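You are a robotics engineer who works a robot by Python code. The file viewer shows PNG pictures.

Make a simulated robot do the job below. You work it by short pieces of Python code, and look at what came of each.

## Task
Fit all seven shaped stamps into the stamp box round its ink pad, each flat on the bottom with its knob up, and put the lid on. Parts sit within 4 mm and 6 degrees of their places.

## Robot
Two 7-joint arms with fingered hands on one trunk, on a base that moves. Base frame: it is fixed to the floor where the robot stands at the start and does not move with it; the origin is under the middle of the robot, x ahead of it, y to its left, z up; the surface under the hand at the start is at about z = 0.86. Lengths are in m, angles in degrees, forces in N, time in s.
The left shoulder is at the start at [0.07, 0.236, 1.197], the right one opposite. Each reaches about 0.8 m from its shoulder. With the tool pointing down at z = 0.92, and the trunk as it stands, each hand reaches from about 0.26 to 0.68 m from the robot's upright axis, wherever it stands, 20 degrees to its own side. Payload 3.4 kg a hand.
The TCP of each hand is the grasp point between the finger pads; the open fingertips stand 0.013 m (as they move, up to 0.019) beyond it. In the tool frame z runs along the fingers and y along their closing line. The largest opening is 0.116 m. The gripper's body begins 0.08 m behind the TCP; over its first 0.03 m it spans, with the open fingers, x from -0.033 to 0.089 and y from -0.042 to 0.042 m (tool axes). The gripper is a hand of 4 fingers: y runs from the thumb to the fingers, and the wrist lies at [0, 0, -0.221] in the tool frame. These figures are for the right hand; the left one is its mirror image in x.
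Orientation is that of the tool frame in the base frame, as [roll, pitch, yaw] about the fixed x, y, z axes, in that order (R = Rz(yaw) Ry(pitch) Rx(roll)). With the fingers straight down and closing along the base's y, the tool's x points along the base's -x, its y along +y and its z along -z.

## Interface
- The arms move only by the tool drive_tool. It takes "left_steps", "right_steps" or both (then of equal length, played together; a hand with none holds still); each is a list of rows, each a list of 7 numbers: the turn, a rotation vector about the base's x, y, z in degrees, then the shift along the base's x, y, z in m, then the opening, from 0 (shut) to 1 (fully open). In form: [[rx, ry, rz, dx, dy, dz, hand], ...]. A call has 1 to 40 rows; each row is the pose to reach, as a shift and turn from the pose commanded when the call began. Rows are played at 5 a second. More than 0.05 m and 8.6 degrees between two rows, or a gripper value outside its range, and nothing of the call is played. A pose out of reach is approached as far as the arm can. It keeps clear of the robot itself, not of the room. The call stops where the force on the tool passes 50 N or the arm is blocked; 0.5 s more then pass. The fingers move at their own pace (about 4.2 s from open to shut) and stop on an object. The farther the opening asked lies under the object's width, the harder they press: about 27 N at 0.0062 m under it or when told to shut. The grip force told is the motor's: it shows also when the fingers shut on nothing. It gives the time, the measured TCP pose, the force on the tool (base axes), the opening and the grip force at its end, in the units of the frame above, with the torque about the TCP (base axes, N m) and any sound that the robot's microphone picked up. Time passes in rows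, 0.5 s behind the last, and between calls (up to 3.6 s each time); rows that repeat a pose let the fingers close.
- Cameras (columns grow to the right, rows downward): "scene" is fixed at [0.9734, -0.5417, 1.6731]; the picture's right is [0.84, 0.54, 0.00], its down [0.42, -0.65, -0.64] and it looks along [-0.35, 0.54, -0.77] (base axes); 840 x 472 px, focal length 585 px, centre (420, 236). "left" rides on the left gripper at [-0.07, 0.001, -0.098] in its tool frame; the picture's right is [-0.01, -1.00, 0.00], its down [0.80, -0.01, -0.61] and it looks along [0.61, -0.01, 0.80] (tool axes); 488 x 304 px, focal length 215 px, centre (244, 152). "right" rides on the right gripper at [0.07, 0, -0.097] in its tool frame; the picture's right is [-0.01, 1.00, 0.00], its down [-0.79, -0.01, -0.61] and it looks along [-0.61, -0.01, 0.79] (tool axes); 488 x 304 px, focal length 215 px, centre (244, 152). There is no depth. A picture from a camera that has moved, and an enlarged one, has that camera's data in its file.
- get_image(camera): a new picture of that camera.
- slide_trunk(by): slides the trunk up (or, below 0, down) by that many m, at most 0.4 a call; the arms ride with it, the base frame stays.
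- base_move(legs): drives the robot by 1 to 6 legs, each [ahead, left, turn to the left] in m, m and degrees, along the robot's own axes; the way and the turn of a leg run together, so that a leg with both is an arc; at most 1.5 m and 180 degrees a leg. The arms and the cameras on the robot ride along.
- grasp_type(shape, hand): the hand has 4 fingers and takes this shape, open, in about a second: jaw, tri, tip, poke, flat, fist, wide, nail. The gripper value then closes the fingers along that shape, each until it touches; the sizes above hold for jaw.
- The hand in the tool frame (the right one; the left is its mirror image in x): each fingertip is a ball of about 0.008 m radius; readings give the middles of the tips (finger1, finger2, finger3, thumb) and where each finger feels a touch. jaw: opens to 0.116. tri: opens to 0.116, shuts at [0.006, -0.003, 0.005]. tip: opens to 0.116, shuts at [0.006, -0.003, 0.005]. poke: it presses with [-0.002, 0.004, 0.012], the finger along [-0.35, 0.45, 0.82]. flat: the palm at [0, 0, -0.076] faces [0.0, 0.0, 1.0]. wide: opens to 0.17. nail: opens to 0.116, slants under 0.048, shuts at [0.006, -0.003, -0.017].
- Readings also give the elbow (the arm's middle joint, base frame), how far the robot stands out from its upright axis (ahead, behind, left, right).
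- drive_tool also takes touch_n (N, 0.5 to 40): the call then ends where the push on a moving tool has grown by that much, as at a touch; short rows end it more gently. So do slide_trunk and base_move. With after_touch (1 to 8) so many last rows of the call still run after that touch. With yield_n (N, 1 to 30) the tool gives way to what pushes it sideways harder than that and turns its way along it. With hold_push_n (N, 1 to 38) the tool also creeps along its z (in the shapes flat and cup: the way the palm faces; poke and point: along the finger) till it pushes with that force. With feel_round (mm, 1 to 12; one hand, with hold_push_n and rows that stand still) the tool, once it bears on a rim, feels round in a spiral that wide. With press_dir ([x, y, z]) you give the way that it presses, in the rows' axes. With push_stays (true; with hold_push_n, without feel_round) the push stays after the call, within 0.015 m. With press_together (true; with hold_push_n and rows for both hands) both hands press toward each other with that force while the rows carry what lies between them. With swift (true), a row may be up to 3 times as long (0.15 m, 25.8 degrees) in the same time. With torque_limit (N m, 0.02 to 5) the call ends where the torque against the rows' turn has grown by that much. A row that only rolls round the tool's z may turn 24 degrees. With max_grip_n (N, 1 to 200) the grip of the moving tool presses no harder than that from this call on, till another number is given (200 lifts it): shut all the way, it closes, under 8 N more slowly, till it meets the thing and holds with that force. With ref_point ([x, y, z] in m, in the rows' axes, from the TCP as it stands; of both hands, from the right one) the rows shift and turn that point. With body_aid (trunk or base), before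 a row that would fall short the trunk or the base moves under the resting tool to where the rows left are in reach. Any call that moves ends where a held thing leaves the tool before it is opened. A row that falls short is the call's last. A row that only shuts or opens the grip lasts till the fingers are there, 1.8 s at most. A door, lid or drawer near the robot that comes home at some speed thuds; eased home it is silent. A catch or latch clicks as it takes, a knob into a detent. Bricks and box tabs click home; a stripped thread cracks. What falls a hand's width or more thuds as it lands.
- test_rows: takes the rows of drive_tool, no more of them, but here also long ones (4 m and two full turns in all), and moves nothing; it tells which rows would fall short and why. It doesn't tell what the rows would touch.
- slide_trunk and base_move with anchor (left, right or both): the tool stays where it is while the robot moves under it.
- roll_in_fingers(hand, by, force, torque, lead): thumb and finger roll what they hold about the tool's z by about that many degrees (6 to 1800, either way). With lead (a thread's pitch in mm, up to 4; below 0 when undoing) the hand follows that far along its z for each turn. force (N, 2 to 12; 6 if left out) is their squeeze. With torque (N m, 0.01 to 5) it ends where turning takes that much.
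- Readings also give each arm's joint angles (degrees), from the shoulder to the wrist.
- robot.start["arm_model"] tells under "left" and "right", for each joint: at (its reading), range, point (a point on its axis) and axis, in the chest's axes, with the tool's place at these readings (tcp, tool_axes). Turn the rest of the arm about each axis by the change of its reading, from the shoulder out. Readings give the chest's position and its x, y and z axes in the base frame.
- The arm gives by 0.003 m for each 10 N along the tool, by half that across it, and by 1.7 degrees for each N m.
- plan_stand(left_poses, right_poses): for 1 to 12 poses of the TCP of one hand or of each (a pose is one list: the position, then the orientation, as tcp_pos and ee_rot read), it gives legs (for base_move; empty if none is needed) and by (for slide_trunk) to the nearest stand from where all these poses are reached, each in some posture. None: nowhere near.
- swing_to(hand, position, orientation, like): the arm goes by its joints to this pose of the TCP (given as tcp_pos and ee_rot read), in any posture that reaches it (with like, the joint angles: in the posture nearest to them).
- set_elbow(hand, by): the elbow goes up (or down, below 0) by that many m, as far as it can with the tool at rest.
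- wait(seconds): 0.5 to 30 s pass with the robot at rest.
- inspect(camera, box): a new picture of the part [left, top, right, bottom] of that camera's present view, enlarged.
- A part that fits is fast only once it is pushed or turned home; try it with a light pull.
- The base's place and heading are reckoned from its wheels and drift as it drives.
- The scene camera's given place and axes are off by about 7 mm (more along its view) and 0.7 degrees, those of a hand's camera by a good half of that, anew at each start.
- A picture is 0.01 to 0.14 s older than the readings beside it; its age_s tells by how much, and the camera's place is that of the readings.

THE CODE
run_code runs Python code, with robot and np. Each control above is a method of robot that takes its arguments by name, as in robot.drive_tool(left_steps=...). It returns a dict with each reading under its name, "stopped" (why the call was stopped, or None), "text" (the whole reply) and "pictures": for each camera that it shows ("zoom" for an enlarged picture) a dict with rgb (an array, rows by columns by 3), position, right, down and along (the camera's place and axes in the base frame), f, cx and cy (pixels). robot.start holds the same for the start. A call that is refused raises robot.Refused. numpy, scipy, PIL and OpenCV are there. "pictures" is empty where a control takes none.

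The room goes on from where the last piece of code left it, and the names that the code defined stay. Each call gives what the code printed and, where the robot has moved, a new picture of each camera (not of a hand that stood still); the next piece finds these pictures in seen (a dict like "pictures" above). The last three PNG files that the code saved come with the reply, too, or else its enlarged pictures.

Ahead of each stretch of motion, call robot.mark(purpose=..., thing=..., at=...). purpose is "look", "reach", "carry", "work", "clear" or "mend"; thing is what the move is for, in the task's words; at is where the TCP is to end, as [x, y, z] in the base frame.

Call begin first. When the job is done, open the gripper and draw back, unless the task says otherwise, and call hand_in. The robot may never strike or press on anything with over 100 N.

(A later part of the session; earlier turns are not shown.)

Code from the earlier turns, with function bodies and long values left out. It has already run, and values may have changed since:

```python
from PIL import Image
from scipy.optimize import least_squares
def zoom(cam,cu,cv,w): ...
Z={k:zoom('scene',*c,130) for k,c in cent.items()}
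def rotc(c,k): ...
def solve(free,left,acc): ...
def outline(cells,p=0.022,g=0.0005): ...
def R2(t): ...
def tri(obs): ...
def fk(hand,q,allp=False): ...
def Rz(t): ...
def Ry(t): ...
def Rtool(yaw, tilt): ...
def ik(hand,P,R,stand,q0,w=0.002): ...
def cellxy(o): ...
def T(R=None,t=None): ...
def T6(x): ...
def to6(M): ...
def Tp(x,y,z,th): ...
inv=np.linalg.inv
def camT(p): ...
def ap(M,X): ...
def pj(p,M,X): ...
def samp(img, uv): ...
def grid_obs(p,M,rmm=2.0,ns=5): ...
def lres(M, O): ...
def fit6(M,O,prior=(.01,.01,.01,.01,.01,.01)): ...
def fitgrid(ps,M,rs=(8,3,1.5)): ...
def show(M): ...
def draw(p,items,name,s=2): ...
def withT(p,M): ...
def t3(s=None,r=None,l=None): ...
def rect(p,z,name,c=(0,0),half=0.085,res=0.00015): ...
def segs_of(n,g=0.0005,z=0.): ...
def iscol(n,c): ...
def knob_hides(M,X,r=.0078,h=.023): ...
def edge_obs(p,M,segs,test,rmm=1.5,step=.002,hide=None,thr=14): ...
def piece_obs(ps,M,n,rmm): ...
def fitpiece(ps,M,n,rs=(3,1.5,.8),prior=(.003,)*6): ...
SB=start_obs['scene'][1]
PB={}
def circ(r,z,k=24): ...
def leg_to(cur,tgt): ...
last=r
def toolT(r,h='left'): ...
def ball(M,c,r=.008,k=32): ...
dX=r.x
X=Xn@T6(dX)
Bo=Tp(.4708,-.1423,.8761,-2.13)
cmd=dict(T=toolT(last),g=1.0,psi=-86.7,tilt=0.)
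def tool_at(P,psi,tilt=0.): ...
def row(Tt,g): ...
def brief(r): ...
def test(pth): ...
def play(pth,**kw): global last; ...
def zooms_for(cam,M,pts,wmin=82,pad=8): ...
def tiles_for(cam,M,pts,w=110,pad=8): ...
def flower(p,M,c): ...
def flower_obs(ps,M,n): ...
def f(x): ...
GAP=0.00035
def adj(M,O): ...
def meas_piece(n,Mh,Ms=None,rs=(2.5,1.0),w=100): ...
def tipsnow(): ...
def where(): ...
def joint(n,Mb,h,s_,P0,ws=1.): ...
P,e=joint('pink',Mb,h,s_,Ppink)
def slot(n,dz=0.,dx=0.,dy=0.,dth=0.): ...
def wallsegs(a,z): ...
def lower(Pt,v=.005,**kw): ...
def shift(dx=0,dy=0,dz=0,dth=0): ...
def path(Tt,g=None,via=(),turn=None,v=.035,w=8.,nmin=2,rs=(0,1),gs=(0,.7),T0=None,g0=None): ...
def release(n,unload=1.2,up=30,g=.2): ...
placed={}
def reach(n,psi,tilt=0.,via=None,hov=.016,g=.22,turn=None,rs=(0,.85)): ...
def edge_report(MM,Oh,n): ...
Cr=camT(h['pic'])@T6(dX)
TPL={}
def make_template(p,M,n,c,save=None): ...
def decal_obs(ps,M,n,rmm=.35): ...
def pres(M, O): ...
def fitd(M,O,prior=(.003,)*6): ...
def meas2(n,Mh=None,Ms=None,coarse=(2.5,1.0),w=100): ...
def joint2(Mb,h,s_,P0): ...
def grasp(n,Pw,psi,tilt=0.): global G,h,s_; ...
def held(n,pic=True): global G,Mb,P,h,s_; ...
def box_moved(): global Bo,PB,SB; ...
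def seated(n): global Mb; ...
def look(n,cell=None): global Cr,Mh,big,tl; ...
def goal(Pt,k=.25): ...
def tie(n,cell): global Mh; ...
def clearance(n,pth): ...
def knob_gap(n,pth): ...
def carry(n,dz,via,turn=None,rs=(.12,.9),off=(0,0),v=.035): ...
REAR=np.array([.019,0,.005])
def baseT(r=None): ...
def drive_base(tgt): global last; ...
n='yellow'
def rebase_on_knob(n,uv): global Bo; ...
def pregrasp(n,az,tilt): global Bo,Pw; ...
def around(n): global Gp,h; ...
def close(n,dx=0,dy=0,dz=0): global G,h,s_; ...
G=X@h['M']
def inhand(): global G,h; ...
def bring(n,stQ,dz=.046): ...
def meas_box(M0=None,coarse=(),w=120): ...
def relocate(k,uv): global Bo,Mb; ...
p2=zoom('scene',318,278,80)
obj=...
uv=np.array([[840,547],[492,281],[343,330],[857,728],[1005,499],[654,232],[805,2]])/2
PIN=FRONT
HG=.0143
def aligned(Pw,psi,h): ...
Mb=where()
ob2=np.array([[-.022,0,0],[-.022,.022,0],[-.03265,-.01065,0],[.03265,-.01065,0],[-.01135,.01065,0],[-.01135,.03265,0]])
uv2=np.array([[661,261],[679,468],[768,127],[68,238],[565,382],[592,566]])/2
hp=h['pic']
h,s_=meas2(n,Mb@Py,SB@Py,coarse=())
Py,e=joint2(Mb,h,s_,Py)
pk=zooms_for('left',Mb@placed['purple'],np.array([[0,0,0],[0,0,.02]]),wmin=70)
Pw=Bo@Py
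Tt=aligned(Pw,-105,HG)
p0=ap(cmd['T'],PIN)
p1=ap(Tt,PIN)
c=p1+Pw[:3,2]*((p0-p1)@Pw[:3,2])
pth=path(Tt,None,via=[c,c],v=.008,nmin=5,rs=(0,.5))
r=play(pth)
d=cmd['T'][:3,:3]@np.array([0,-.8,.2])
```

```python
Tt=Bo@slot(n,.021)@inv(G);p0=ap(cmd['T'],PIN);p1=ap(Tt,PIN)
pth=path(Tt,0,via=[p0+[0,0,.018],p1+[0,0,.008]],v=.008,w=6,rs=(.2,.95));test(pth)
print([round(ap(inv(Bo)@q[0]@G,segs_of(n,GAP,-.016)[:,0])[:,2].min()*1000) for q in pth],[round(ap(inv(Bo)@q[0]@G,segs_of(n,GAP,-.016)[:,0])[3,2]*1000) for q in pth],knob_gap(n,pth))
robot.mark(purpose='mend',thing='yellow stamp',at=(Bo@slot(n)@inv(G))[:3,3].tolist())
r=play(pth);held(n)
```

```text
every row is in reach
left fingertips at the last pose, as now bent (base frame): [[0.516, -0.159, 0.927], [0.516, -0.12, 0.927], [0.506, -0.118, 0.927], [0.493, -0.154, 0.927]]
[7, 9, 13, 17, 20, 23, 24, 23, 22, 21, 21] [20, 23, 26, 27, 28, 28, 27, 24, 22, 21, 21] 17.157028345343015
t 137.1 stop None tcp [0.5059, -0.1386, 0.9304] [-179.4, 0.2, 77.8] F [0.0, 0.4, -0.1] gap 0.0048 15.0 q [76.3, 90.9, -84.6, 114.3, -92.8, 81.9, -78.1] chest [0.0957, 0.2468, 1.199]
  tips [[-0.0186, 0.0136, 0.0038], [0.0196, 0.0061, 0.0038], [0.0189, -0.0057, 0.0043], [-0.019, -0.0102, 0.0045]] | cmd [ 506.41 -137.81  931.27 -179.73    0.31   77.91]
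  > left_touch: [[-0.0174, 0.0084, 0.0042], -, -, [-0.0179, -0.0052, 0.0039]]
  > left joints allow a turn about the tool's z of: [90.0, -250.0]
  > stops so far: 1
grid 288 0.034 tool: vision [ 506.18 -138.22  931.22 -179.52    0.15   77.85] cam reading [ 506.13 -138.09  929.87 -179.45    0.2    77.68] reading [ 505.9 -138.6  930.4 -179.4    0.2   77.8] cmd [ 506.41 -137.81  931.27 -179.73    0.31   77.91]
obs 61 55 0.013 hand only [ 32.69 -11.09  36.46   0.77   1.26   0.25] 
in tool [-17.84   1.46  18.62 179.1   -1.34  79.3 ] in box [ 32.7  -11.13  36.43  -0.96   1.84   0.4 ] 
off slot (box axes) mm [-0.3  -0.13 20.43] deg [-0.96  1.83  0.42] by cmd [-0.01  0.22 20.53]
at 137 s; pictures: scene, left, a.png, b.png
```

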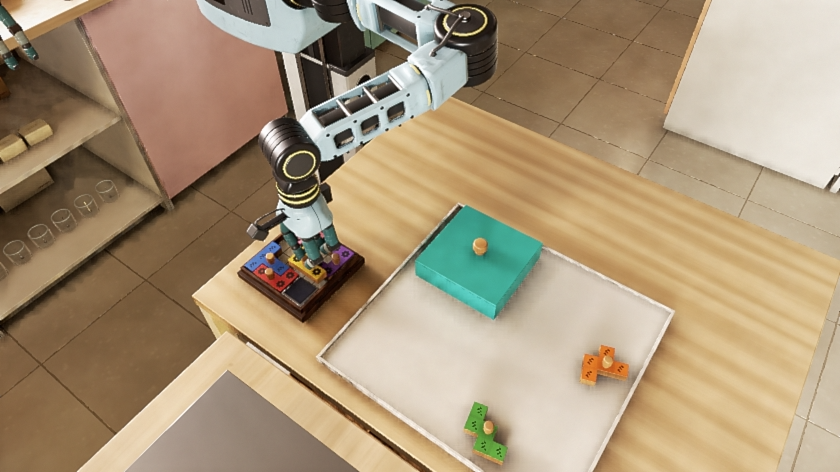

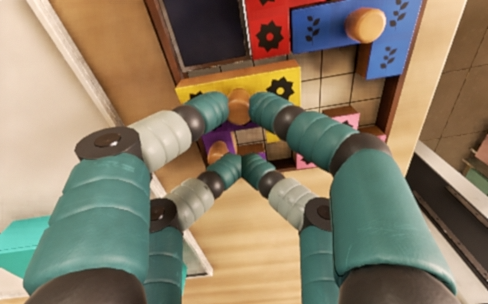

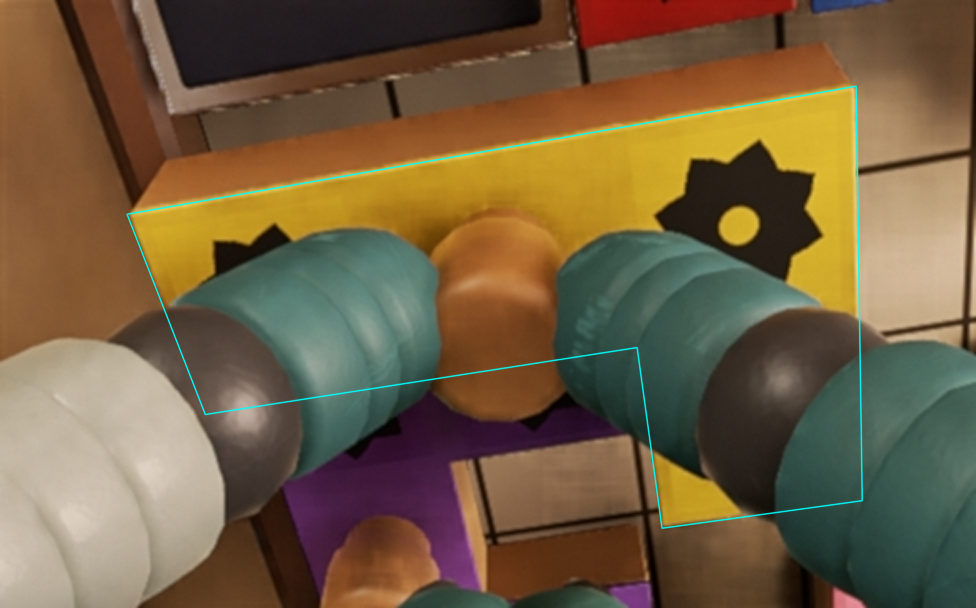

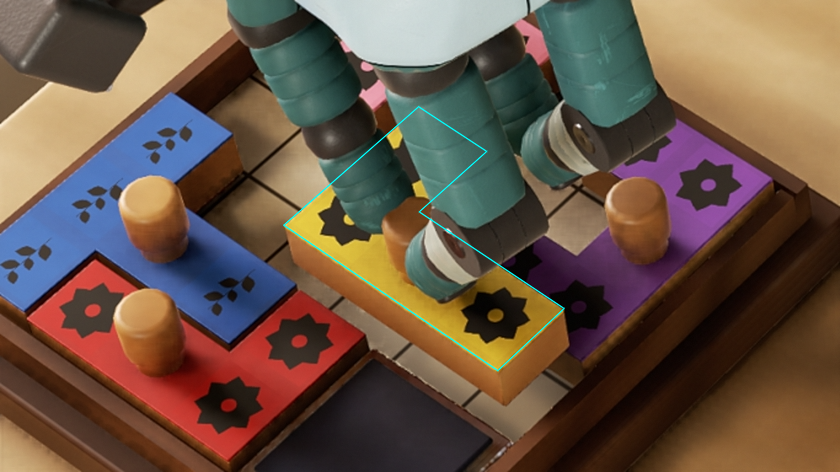

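```python
tl=tiles_for('left',Mb@P,segs_of(n).reshape(-1,3),w=90)
Oh=adj(Mb@P,piece_obs(tl,Mb@P,n,.9));Os=adj(SB@P,piece_obs([s_['pic']],SB@P,n,.9))
edge_report(Mb@P,Oh,n);print();edge_report(SB@P,Os,n)
def finger_gap(Tb,gap):
    """least distance (mm) from the distal finger links to the seated knobs; Tb: tool in the box frame"""
    out=[]
    for x in (-.019,.019):
        for sg in (1,-1):
            best=99
            for s in np.linspace(0,.022,12):
                c=ap(Tb,[x,sg*(gap/2+.008+s*.72),.004-s*.69])
                for k,Pk in placed.items():
                    d=np.hypot(*(c[:2]-Pk[:2,3]))-.007;dz=c[2]-.034
                    best=min(best,(np.hypot(max(d,0),max(dz,0))-.0083)*1000)
            out.append(round(best,1))
    return out
def tilted(n,dz,dy,rx,dx=0): return T(None,slot(n,dz,dx,dy)[:3,3])@T6([0,0,0,rx,0,0])@T(slot(n)[:3,:3])
for dz,dy,rx in ((.001,0,0),(.005,-.00125,6),(.0065,-.0015,7),(.005,-.0014,7)):
    Tb=tilted(n,dz,dy,rx)@inv(G);print(dz,rx,finger_gap(Tb,-.004),finger_gap(Tb,.008),finger_gap(Tb,.017))
```

```text
[1. 0.] 40 slope 0.34 out 0.03 0.15
[0. 1.] 3 slope -0.41 out -0.03 0.02
[0. 1.] 4 slope -0.0 out -0.04 0.03
[-1.  0.] 4 slope -0.73 out -0.02 0.05
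[ 0. -1.] 14 slope -0.19 out -0.23 0.04

[1. 0.] 31 slope 0.45 out 0.12 0.06
[0. 1.] 6 slope 0.58 out 0.13 0.18
[ 0. -1.] 8 slope -0.66 out -0.26 0.2
0.001 0 [np.float64(33.9), np.float64(35.6), np.float64(-2.4), np.float64(9.1)] [np.float64(33.5), np.float64(31.4), np.float64(-4.2), np.float64(14.6)] [np.float64(33.4), np.float64(28.5), np.float64(-4.6), np.float64(18.9)]
0.005 6 [np.float64(37.0), np.float64(35.1), np.float64(3.1), np.float64(11.1)] [np.float64(36.3), np.float64(30.8), np.float64(1.1), np.float64(16.1)] [np.float64(36.2), np.float64(27.8), np.float64(0.8), np.float64(20.1)]
0.0065 7 [np.float64(37.6), np.float64(35.4), np.float64(4.6), np.float64(12.0)] [np.float64(36.8), np.float64(31.1), np.float64(2.9), np.float64(16.9)] [np.float64(36.8), np.float64(28.2), np.float64(2.6), np.float64(20.7)]
0.005 7 [np.float64(37.4), np.float64(34.8), np.float64(3.7), np.float64(11.4)] [np.float64(36.7), np.float64(30.5), np.float64(1.8), np.float64(16.4)] [np.float64(36.6), np.float64(27.5), np.float64(1.5), np.float64(20.3)]
at 137 s; pictures: 569_zoom.png, 570_zoom.png, 571_zoom.png
```

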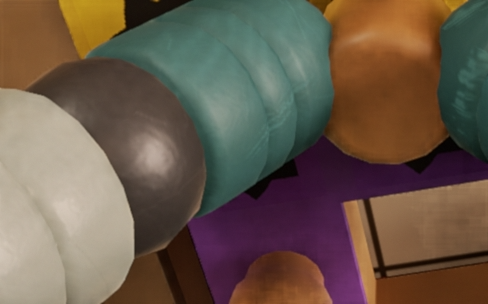

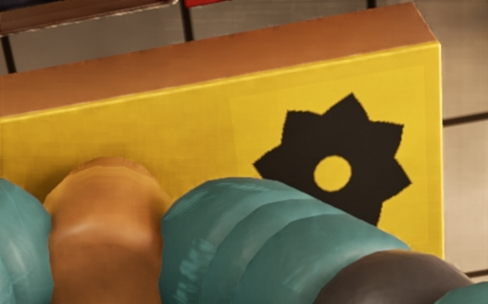

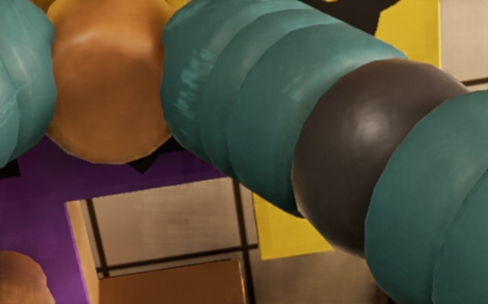

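```python
r=play(path(goal(tilted(n,.0165,-.00125,6)),None,nmin=5,w=3),touch_n=3);held(n)
```

```text
t 138.5 stop None tcp [0.5068, -0.1406, 0.9292] [-179.7, -6.8, 77.4] F [-0.1, 0.1, -0.2] gap 0.0048 14.8 q [76.3, 84.6, -84.1, 108.4, -92.2, 89.6, -78.1] chest [0.0957, 0.2466, 1.199]
  tips [[-0.0186, 0.0136, 0.0038], [0.0196, 0.0061, 0.0038], [0.0189, -0.0057, 0.0043], [-0.019, -0.0102, 0.0045]] | cmd [ 505.93 -141.61  929.37  179.87   -6.95   77.41]
  > left_touch: [[-0.0186, 0.0078, 0.0042], -, -, [-0.0195, -0.0051, 0.0035]]
  > left joints allow a turn about the tool's z of: [90.0, -250.0]
  > stops so far: 1
grid 281 0.03 tool: vision [ 506.31 -141.07  929.51 -179.85   -6.75   77.47] cam reading [ 506.56 -140.52  929.7  -179.91   -6.76   77.28] reading [ 506.8 -140.6  929.2 -179.7   -6.8   77.4] cmd [ 505.93 -141.61  929.37  179.87   -6.95   77.41]
obs 59 35 0.015 hand only [ 33.33 -11.67  32.77   7.46  -0.29  -0.07] 
in tool [-17.87   1.45  18.64 179.19  -1.31  79.29] in box [ 33.34 -11.69  32.7    5.85   0.2    0.12] 
off slot (box axes) mm [ 0.34 -0.69 16.7 ] deg [5.85 0.2  0.11] by cmd [ 0.06 -1.19 16.51]
at 138 s; pictures: scene, left, a.png, b.png
```

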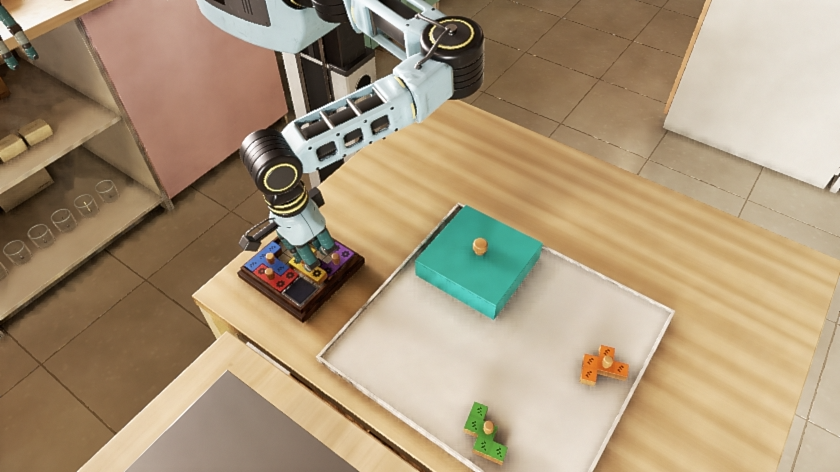

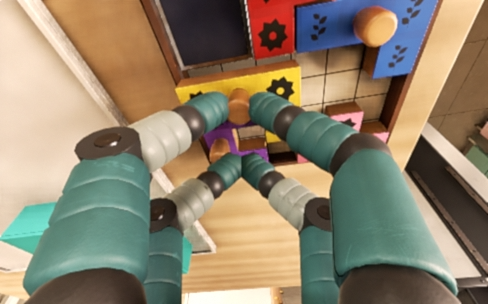

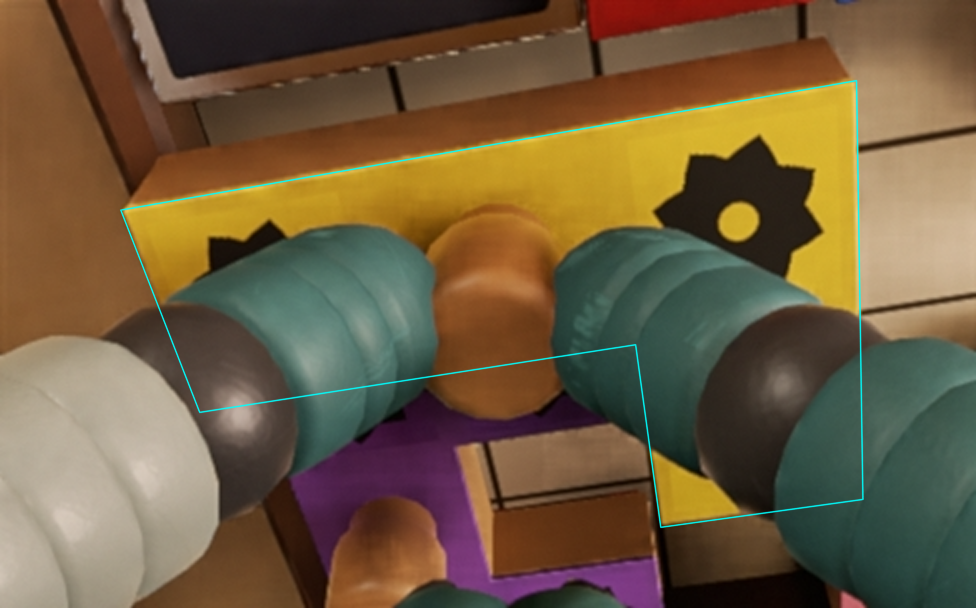

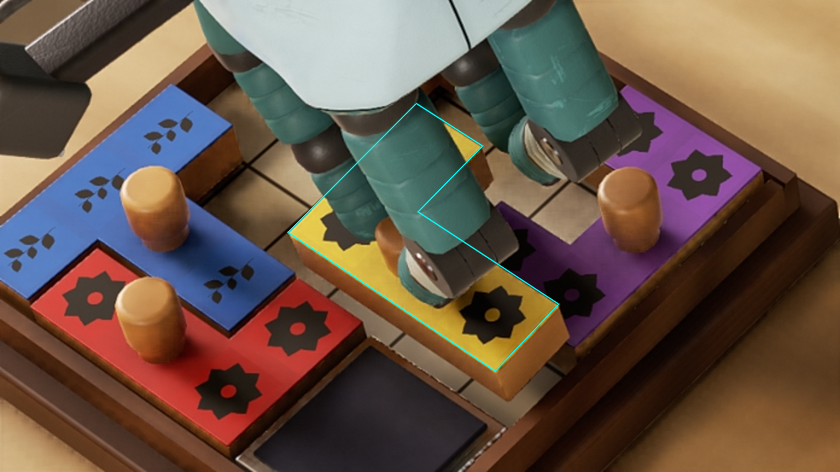

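```python
def down(dx,dy,dz,dth=0,touch=2.5):
    Tt=shift(dx,dy,dz,dth);p0=ap(cmd['T'],PIN);p1=ap(Tt,PIN);c=np.r_[p1[:2],p0[2]]
    return play(path(Tt,None,via=[c,c,c],v=.003,nmin=4,rs=(0,.3)),touch_n=touch)
r=down(-.2,-.55,-11.5);held(n)
```

```text
t 140.3 stop None tcp [0.5063, -0.142, 0.9177] [-179.8, -6.9, 77.4] F [-0.3, -0.3, -0.3] gap 0.0045 15.0 q [75.1, 84.3, -84.8, 108.1, -92.9, 87.9, -78.1] chest [0.0957, 0.2466, 1.199]
  tips [[-0.0186, 0.0136, 0.0038], [0.0196, 0.0061, 0.0038], [0.0189, -0.0057, 0.0043], [-0.019, -0.0102, 0.0045]] | cmd [ 505.71 -142.16  917.87  179.87   -6.95   77.41]
  > left_touch: [[-0.0173, 0.0077, 0.0055], -, -, [-0.0178, -0.0055, 0.0051]]
  > left joints allow a turn about the tool's z of: [90.0, -250.0]
  > stops so far: 1
grid 336 0.038 tool: vision [ 505.98 -141.1   918.56 -179.75   -6.82   77.39] cam reading [ 505.38 -140.54  917.47 -179.85   -6.74   77.26] reading [ 506.3 -142.   917.7 -179.8   -6.9   77.4] cmd [ 505.71 -142.16  917.87  179.87   -6.95   77.41]
obs 59 37 0.013 hand only [ 32.89 -11.67  21.58   5.49  -0.1    0.09] 
in tool [-17.9    1.37  18.7  178.82  -0.66  79.31] in box [ 32.88 -11.71  21.66   5.57  -0.37  -0.04] 
off slot (box axes) mm [-0.12 -0.71  5.66] deg [ 5.57 -0.37 -0.02] by cmd [-0.22 -1.75  4.94]
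at 140 s; pictures: scene, left, a.png, b.png
```

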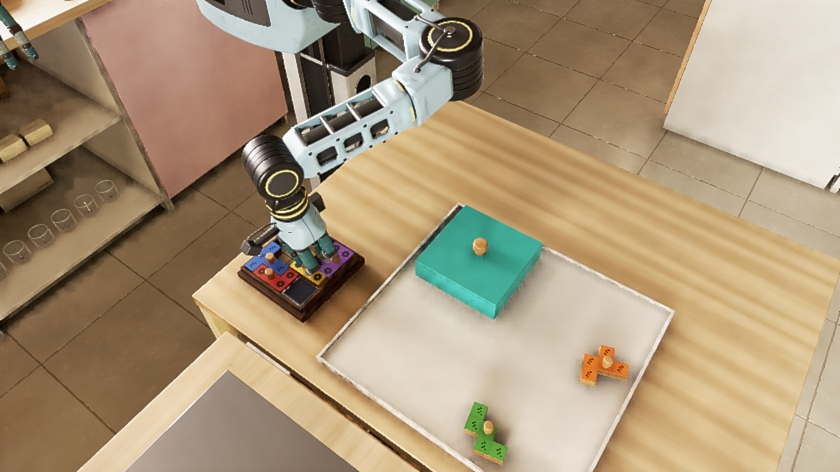

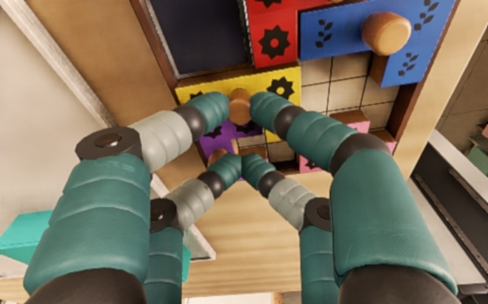

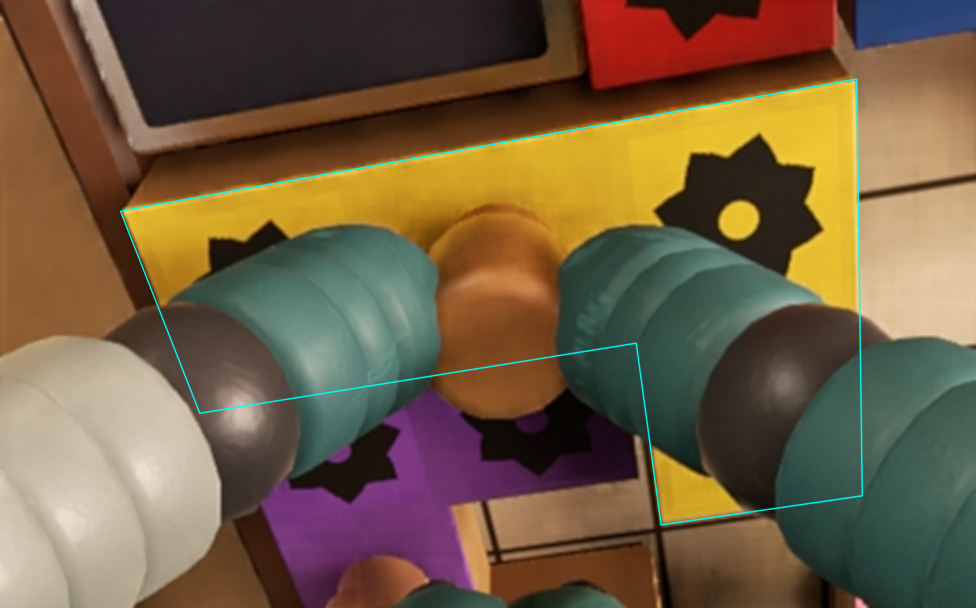

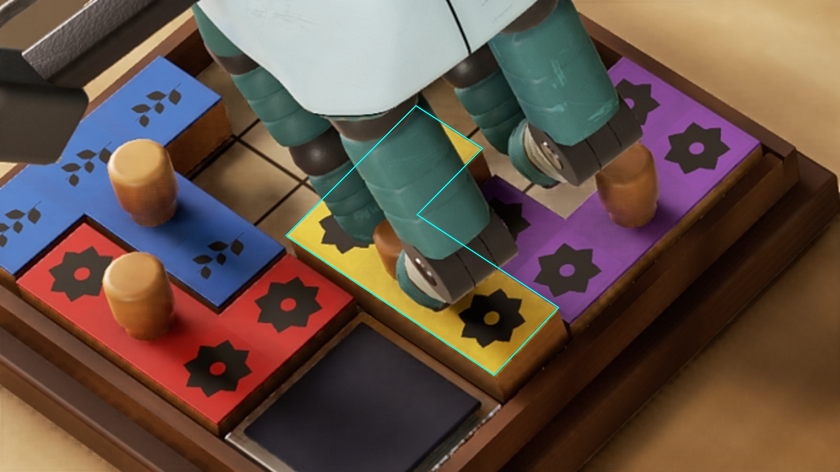

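```python
def survey():
    p=box_moved();Image.fromarray(p['rgb']).resize((1260,708),Image.LANCZOS).save('a.png')
    for k in placed:
        Ms=SB@Tp(*placed[k][:2,3],.01605,show(placed[k])[5]);pk=zooms_for('scene',Ms,segs_of(k).reshape(-1,3),wmin=100);ok=True
        for rm in (1,.5,.3):
            O=decal_obs([pk],Ms,k,rm)
            if len(O)<25: ok=False;break
            Ms,e=fitd(Ms,O,(.003,.003,100,100,100,.003))
        if ok:
            placed[k]=inv(SB)@Ms;Pf=inv(SB)@fitd(Ms,O)[0]
            print(k,len(O),e.std().round(3),'off slot',((placed[k]-slot(k))[:2,3]*1000).round(2),round(to6(placed[k]@inv(slot(k)))[5],2),'free z,tilt',show(Pf)[2:5])
        else: print(k,'hidden')
r=release('yellow stamp',unload=0.2)
placed[n]=slot(n);survey()
```

```text
t 142.9 stop None tcp [0.5058, -0.1419, 0.9476] [-179.8, -6.8, 77.4] F [0.1, 0.0, -0.3] gap 0.0225 0.0 q [77.3, 84.9, -82.1, 109.0, -91.1, 92.4, -78.0] chest [0.0956, 0.2467, 1.199]
  tips [[-0.0184, 0.0191, 0.005], [0.0196, 0.0188, 0.0043], [0.0183, -0.0203, 0.004], [-0.0191, -0.0187, 0.0054]] | cmd [ 505.71 -142.16  947.87  179.87   -6.95   77.41]
  > left joints allow a turn about the tool's z of: [90.0, -250.0]
  > stops so far: 1
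box shift in scene view [ 0.01  0.    0.   -0.    0.    0.01] 28
pink hidden
red 181 0.015 off slot [ 0.61 -0.97] -0.02 free z,tilt [15.85 -0.02 -0.01]
purple 224 0.02 off slot [ 0.78 -0.12] -0.08 free z,tilt [15.88 -0.04 -0.02]
blue 182 0.032 off slot [-0.32  0.09] -0.55 free z,tilt [15.94  0.02 -0.03]
yellow 112 0.019 off slot [ 0.94 -0.68] -0.22 free z,tilt [16.45  0.06 -0.03]
at 143 s; pictures: scene, left, a.png
```

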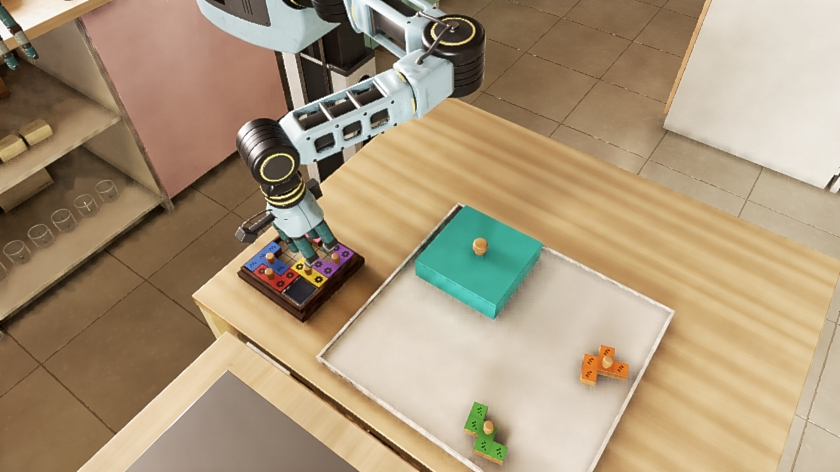

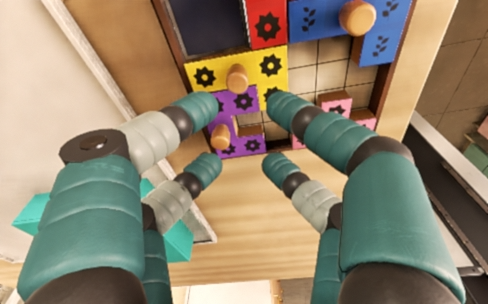

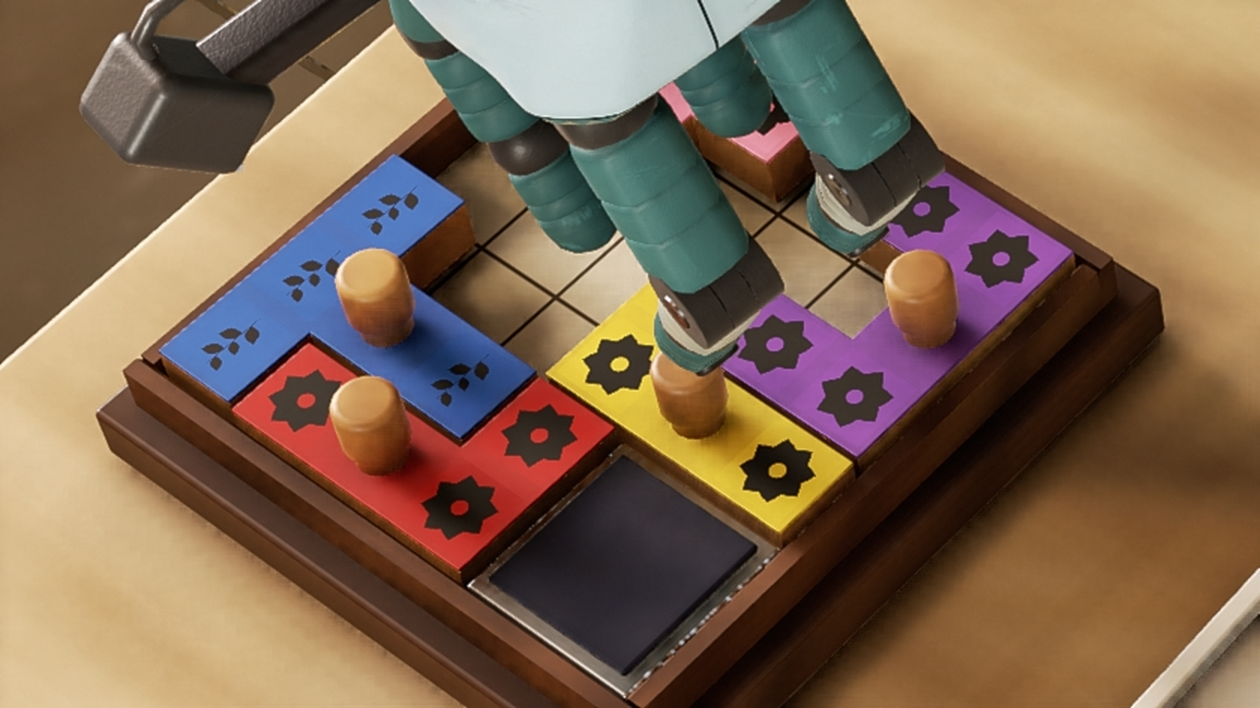

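```python
n='orange';PIN=REAR;st=(0.094,-0.018,-90.5);az,tilt=4,29;HG=.0152
Pw=Bo@PB[n];Tg=tool_at(Pw[:3,3]+[0,0,HG],az,tilt);print(show(Pw))
Dm=baseT()@inv(Tp(st[0],st[1],0,st[2]));Th=Dm@T(None,[0,0,.04])@Tg;p0=ap(cmd['T'],PIN);p1=ap(Th,PIN)
pth=path(Th,.22,via=[p0+[.04,0.03,.06],p1+[-.06,-.04,.07]],v=.042,rs=(0,.9));print(np.array([ap(q[0],PIN) for q in pth[::2]]).round(3).tolist())
t=robot.test_rows(left_steps=[row(*q) for q in pth+[(Dm@Tg,.22)]])['text'];print(t)
if t.startswith('every'):
    robot.mark(purpose='reach',thing='orange stamp',at=Tg[:3,3].tolist())
    r=play(pth)
    if not r['stopped']: r=drive_base(st)
```

```text
[978.97 -24.25 882.1   -0.    -0.    19.13]
[[0.516, -0.118, 0.952], [0.556, -0.087, 0.971], [0.615, -0.041, 0.983], [0.675, 0.005, 0.988], [0.734, 0.052, 0.99], [0.794, 0.098, 0.988], [0.854, 0.144, 0.982], [0.913, 0.19, 0.971], [0.963, 0.227, 0.951], [0.98, 0.238, 0.938]]
every row is in reach
left fingertips at the last pose, as now bent (base frame): [[1.013, 0.261, 0.915], [0.979, 0.258, 0.898], [0.982, 0.219, 0.898], [1.015, 0.223, 0.916]]
t 147.3 stop None tcp [0.9943, 0.24, 0.9506] [-179.9, 28.7, -176.3] F [0.2, -0.5, 0.0] gap 0.0243 0.1 q [97.9, 118.0, -101.6, 40.5, -98.7, 56.8, -69.5] chest [0.0973, 0.2492, 1.1957]
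  tips [[-0.0191, 0.0194, 0.0059], [0.0198, 0.0202, 0.0041], [0.0186, -0.0198, 0.0048], [-0.0187, -0.0202, 0.0051]] | cmd [ 994.72  240.03  950.89 -180.     29.   -176.09]
  > left joints allow a turn about the tool's z of: [100.0, -240.0]
  > stops so far: 1
t 149.8 stop None tcp [0.9906, -0.0363, 0.9509] [179.9, 28.7, -176.8] F [-0.4, 0.3, 0.4] gap 0.0243 0.1 q [97.9, 117.9, -101.6, 40.6, -98.7, 56.8, -69.4] chest [0.0938, -0.0177, 1.1958]
  tips [[-0.0191, 0.0194, 0.0059], [0.0198, 0.0202, 0.0041], [0.0186, -0.0198, 0.0048], [-0.0187, -0.0202, 0.0051]] | cmd [ 990.37  -35.49  951.05  179.84   28.73 -176.91]
  > stops so far: 1
[0.0895, -0.0185, -91.1]
at 150 s; pictures: scene, right, left
```

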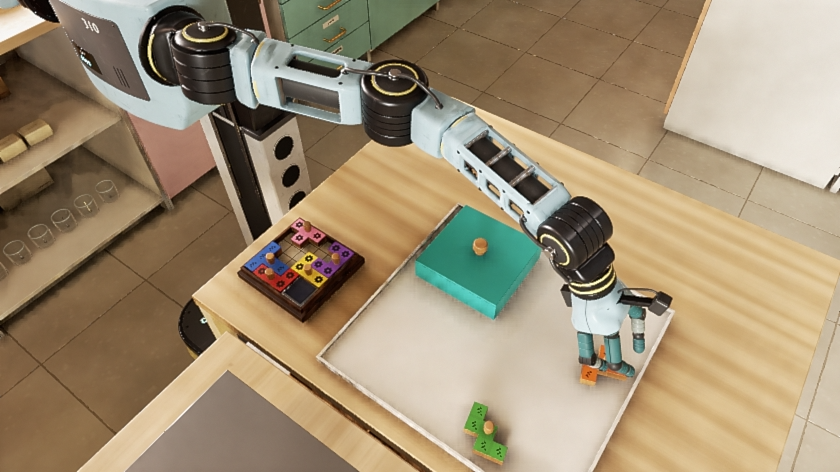

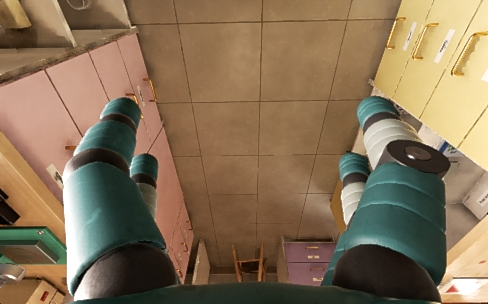

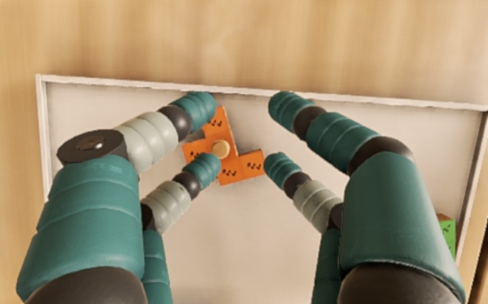

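```python
for k in ('orange','green'):
    best=None
    for q in range(4):
      for mir in (1,-1):
        tp=TPL['blue'].copy()
        if mir<0: tp[:,1]*=-1;tp[:,2]*=-1
        TPL[k]=np.c_[tp[:,:2]@R2(90*q).T,tp[:,2:]@R2(90*q).T];Ms=SB@PB[k];O=[]
        for rm in (.8,.4,.25):
            O=decal_obs([Z[k]],Ms,k,rm)
            if len(O)<12:break
            Ms,e=fitd(Ms,O,(.003,.003,100,100,100,.003))
        if len(O)>=12 and (best is None or len(O)>best[0]):best=(len(O),e.std(),q,mir,TPL[k].copy(),Ms,O)
    TPL[k]=best[4];Ms=best[5];print(k,best[:4],show(inv(SB)@Ms),show(PB[k]),show(inv(SB)@fitd(Ms,best[6])[0]));PB[k]=inv(SB)@Ms
    edge_report(Ms,adj(Ms,piece_obs([Z[k]],Ms,k,.9)),k)
def look2(n):
    global Mh,Cr,h
    p=robot.get_image(camera='left')['pictures']['left'];Cr=camT(p)@T6(dX)
    h,_=meas2(n,inv(Cr)@Bo@PB[n],coarse=(4,2,1));Mh=h['M']
    print(len(h['O']),round(h['e'],3),'expected',show(Bo@PB[n]),'by cmd',show(cmd['T']@X@Mh),'cam reading',show(Cr@Mh),'reading',show(toolT(last)@X@Mh)[:3])
    draw(h['pic'],[(Mh,segs_of(n,GAP),(0,255,255))],'a.png',2)
rebase_on_knob(n,(220,149));look2(n)
```

```text
orange (83, np.float64(0.0854487108322064), 1, 1) [503.25 135.42   5.9   -0.    -0.    20.45] [503.5  135.8    5.9   -0.    -0.    20.97] [503.29 134.96   6.63   0.02   0.03  20.45]
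[1. 0.] 9 slope 0.55 out -0.42 0.03
[0. 1.] 8 slope -0.16 out 0.24 0.17
[1. 0.] 21 slope 0.58 out -0.48 0.03
[0. 1.] 9 slope -0.21 out 0.14 0.03
[-1.  0.] 20 slope -0.61 out -0.21 0.14
[0. 1.] 6 slope -0.19 out 0.21 0.04
[-1.  0.] 9 slope -0.64 out -0.32 0.02
[ 0. -1.] 10 slope 0.16 out -0.04 0.09
[-1.  0.] 20 slope -0.61 out -0.21 0.14
[ 0. -1.] 20 slope 0.13 out -0.7 0.19
green (47, np.float64(0.14893423033805642), 3, 1) [417.01 -53.98   5.9    0.     0.    12.89] [417.42 -54.2    5.9    0.     0.    12.74] [416.91 -53.73   5.28   0.33  -0.1   12.89]
[1. 0.] 10 slope 0.39 out -0.01 0.16
[ 0. -1.] 10 slope -0.08 out -0.6 0.2
[1. 0.] 20 slope 0.36 out 0.4 0.25
[0. 1.] 9 slope 0.02 out 0.25 0.03
[-1.  0.] 10 slope -0.39 out -0.31 0.04
[0. 1.] 10 slope 0.05 out 0.18 0.05
[-1.  0.] 2 slope -0.42 out -0.46 0.03
[0. 1.] 10 slope 0.08 out 0.16 0.06
[-1.  0.] 9 slope -0.45 out -0.62 0.03
[ 0. -1.] 20 slope -0.11 out -0.55 0.04
drift [1.48   6.0444]
70 0.111 expected [980.19 -18.58 882.1   -0.    -0.    18.61] by cmd [979.06 -19.25 882.48  -0.03  -0.32  18.63] cam reading [978.89 -18.36 882.64   0.01  -0.36  18.54] reading [979.24 -20.14 882.32]
at 150 s; pictures: a.png
```

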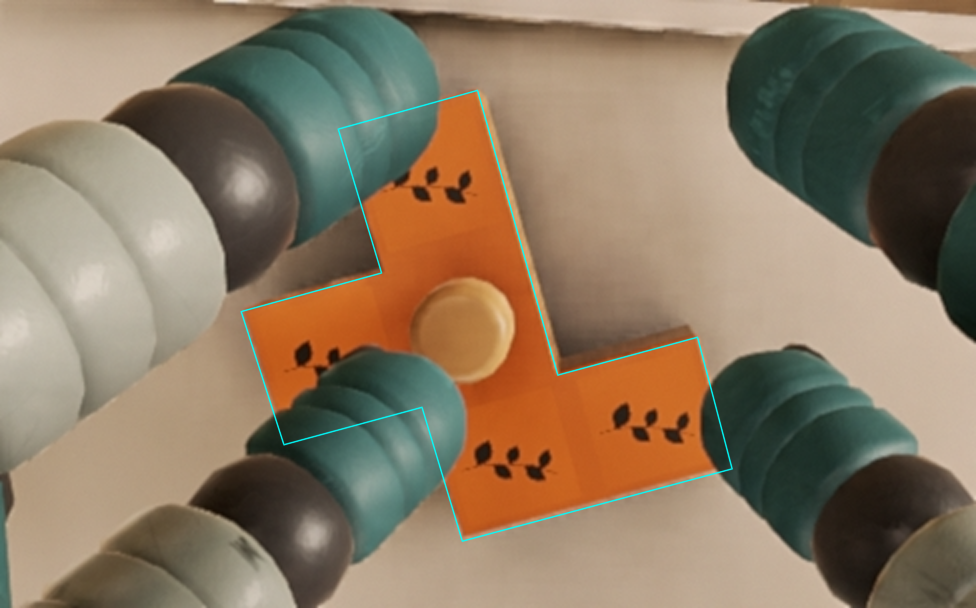

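```python
look(n,(-1,-1));Ms,res=tie(n,(-1,-1))
pz=zooms_for('left',Mh,np.array([[-.034,-.034,0],[-.034,.012,0],[-.01,-.034,0],[-.01,.012,0]]),pad=2,wmin=60);draw(pz,[(Mh,segs_of(n,.00045),(0,255,255))],'c.png',3)
```

```text
flowers 0 tpl 46 obs 119 0.03 free [979.43 -17.86 882.39   0.01   0.02  18.61] 
expected [980.19 -18.58 882.1   -0.    -0.    18.61] by cmd [979.61 -18.75 882.23  -0.04   0.04  18.69] cam reading [979.43 -17.86 882.39] reading [979.78 -19.64 882.07]
hand 123 0.014 [979.47 -17.83 882.49  -0.    -0.    18.6 ] [979.47 -17.83 882.48   0.02   0.03  18.6 ]
scene 129 0.03 [503.81 135.93   5.9   -0.    -0.    20.42] [503.83 135.74   6.21   0.04   0.03  20.43]
[1. 0.] 12 slope -0.06 out 0.12 0.15
[0. 1.] 36 slope 0.16 out -0.34 0.03
[1. 0.] 60 slope 0.07 out 0.07 0.03
[0. 1.] 4 slope -0.09 out -0.51 0.02
[-1.  0.] 20 slope -0.18 out -0.43 0.13
[0. 1.] 40 slope 0.03 out -0.39 0.05
[-1.  0.] 21 slope -0.31 out -0.58 0.02
[-1.  0.] 20 slope -0.18 out -0.43 0.13
[ 0. -1.] 40 slope -0.28 out 0.19 0.02
 shift [-0.263  -0.2419]
[1. 0.] 9 slope 0.55 out -0.16 0.03
[0. 1.] 8 slope -0.16 out -0.47 0.14
[1. 0.] 21 slope 0.58 out -0.22 0.03
[0. 1.] 9 slope -0.22 out -0.57 0.04
[-1.  0.] 20 slope -0.61 out -0.48 0.13
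[0. 1.] 6 slope -0.19 out -0.52 0.04
[-1.  0.] 9 slope -0.64 out -0.6 0.0
[ 0. -1.] 9 slope 0.16 out 0.64 0.06
[-1.  0.] 20 slope -0.61 out -0.48 0.13
[ 0. -1.] 20 slope 0.13 out 0.01 0.19
 shift [-0.2872 -0.1551]
at 150 s; pictures: a.png, b.png, c.png
```

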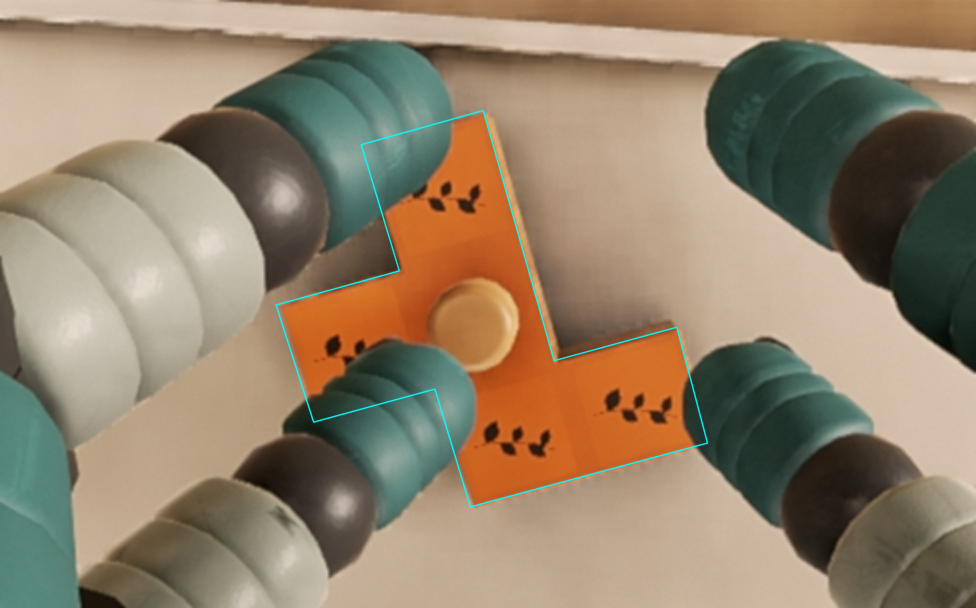

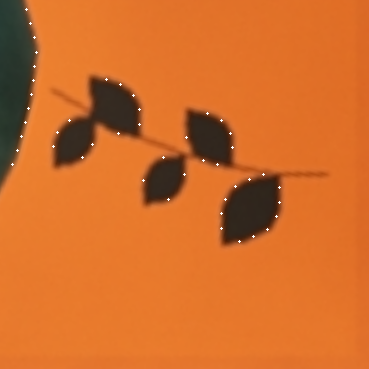

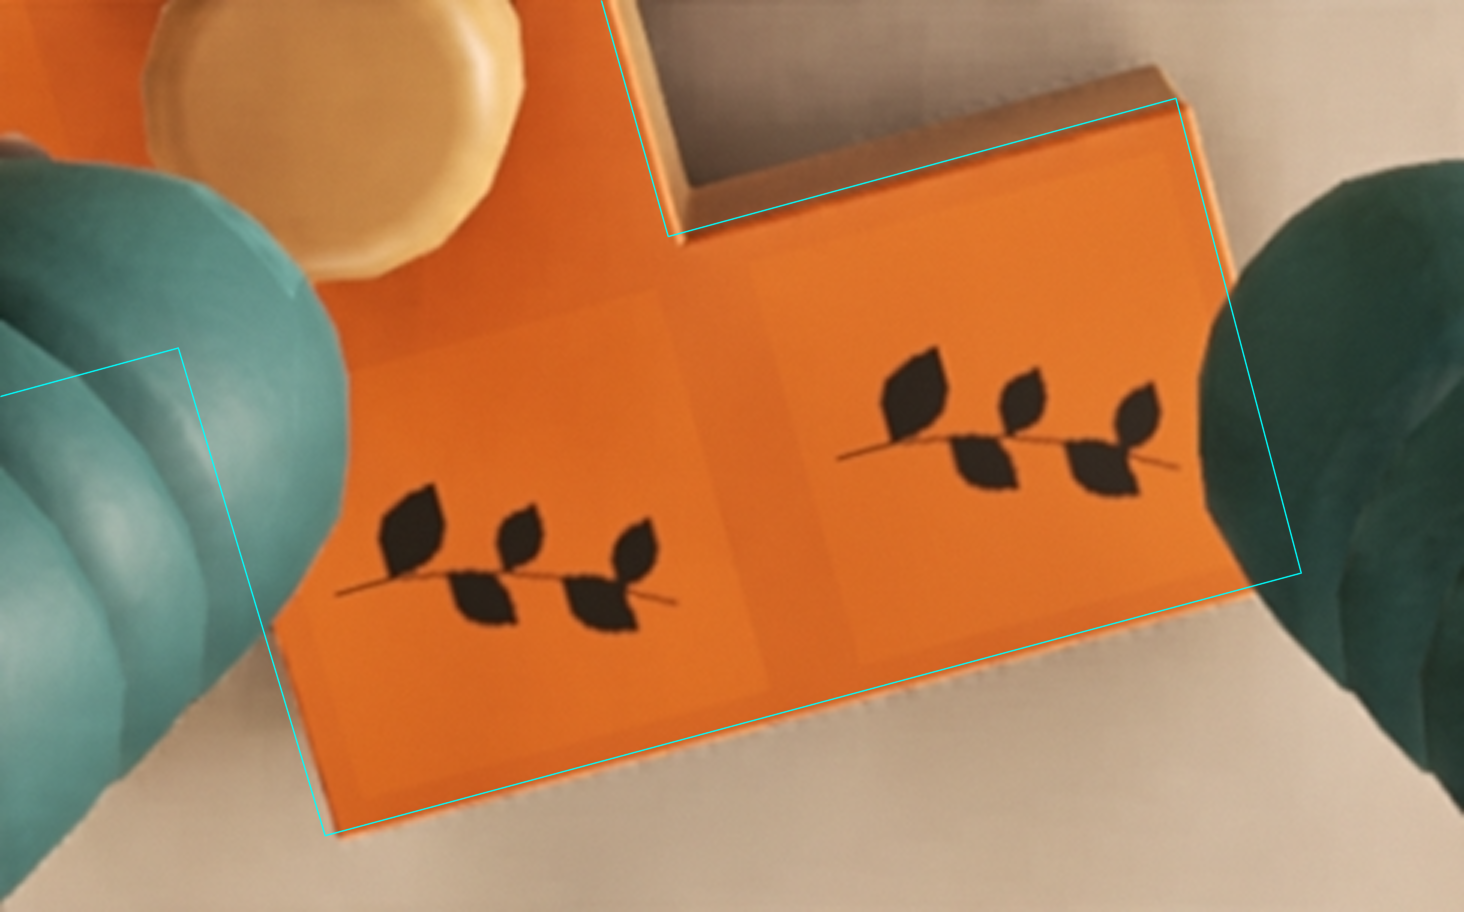

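```python
TPL[n]=TPL[n][TPL[n][:,1]>-.007];d=np.array([-.00033,-.0004,0]);TPL[n][:,:2]-=d[:2];Mh=Mh@T(None,d);PB[n]=inv(SB)@Ms@T(None,d)
w=pregrasp(n,az,tilt)
```

```text
t 151.9 stop None tcp [0.9933, -0.0173, 0.91] [-179.9, 29.4, -176.0] F [0.2, -0.3, 0.1] gap 0.0243 0.1 q [106.2, 116.8, -112.0, 34.1, -96.2, 51.3, -72.9] chest [0.0936, -0.0163, 1.1957]
  tips [[-0.0191, 0.0194, 0.0059], [0.0198, 0.0202, 0.0041], [0.0186, -0.0198, 0.0048], [-0.0187, -0.0202, 0.0051]] | cmd [ 993.64  -18.51  911.61 -180.     29.   -176.  ]
  > left joints allow a turn about the tool's z of: [100.0, -250.0]
  > stops so far: 1
obs 77 0.015 pinch from knob foot (world axes) [-0.45 -0.63 15.45] level [979.72 -17.68 880.86  -0.1   -0.11  18.71]
at 152 s; pictures: scene, left, a.png
```

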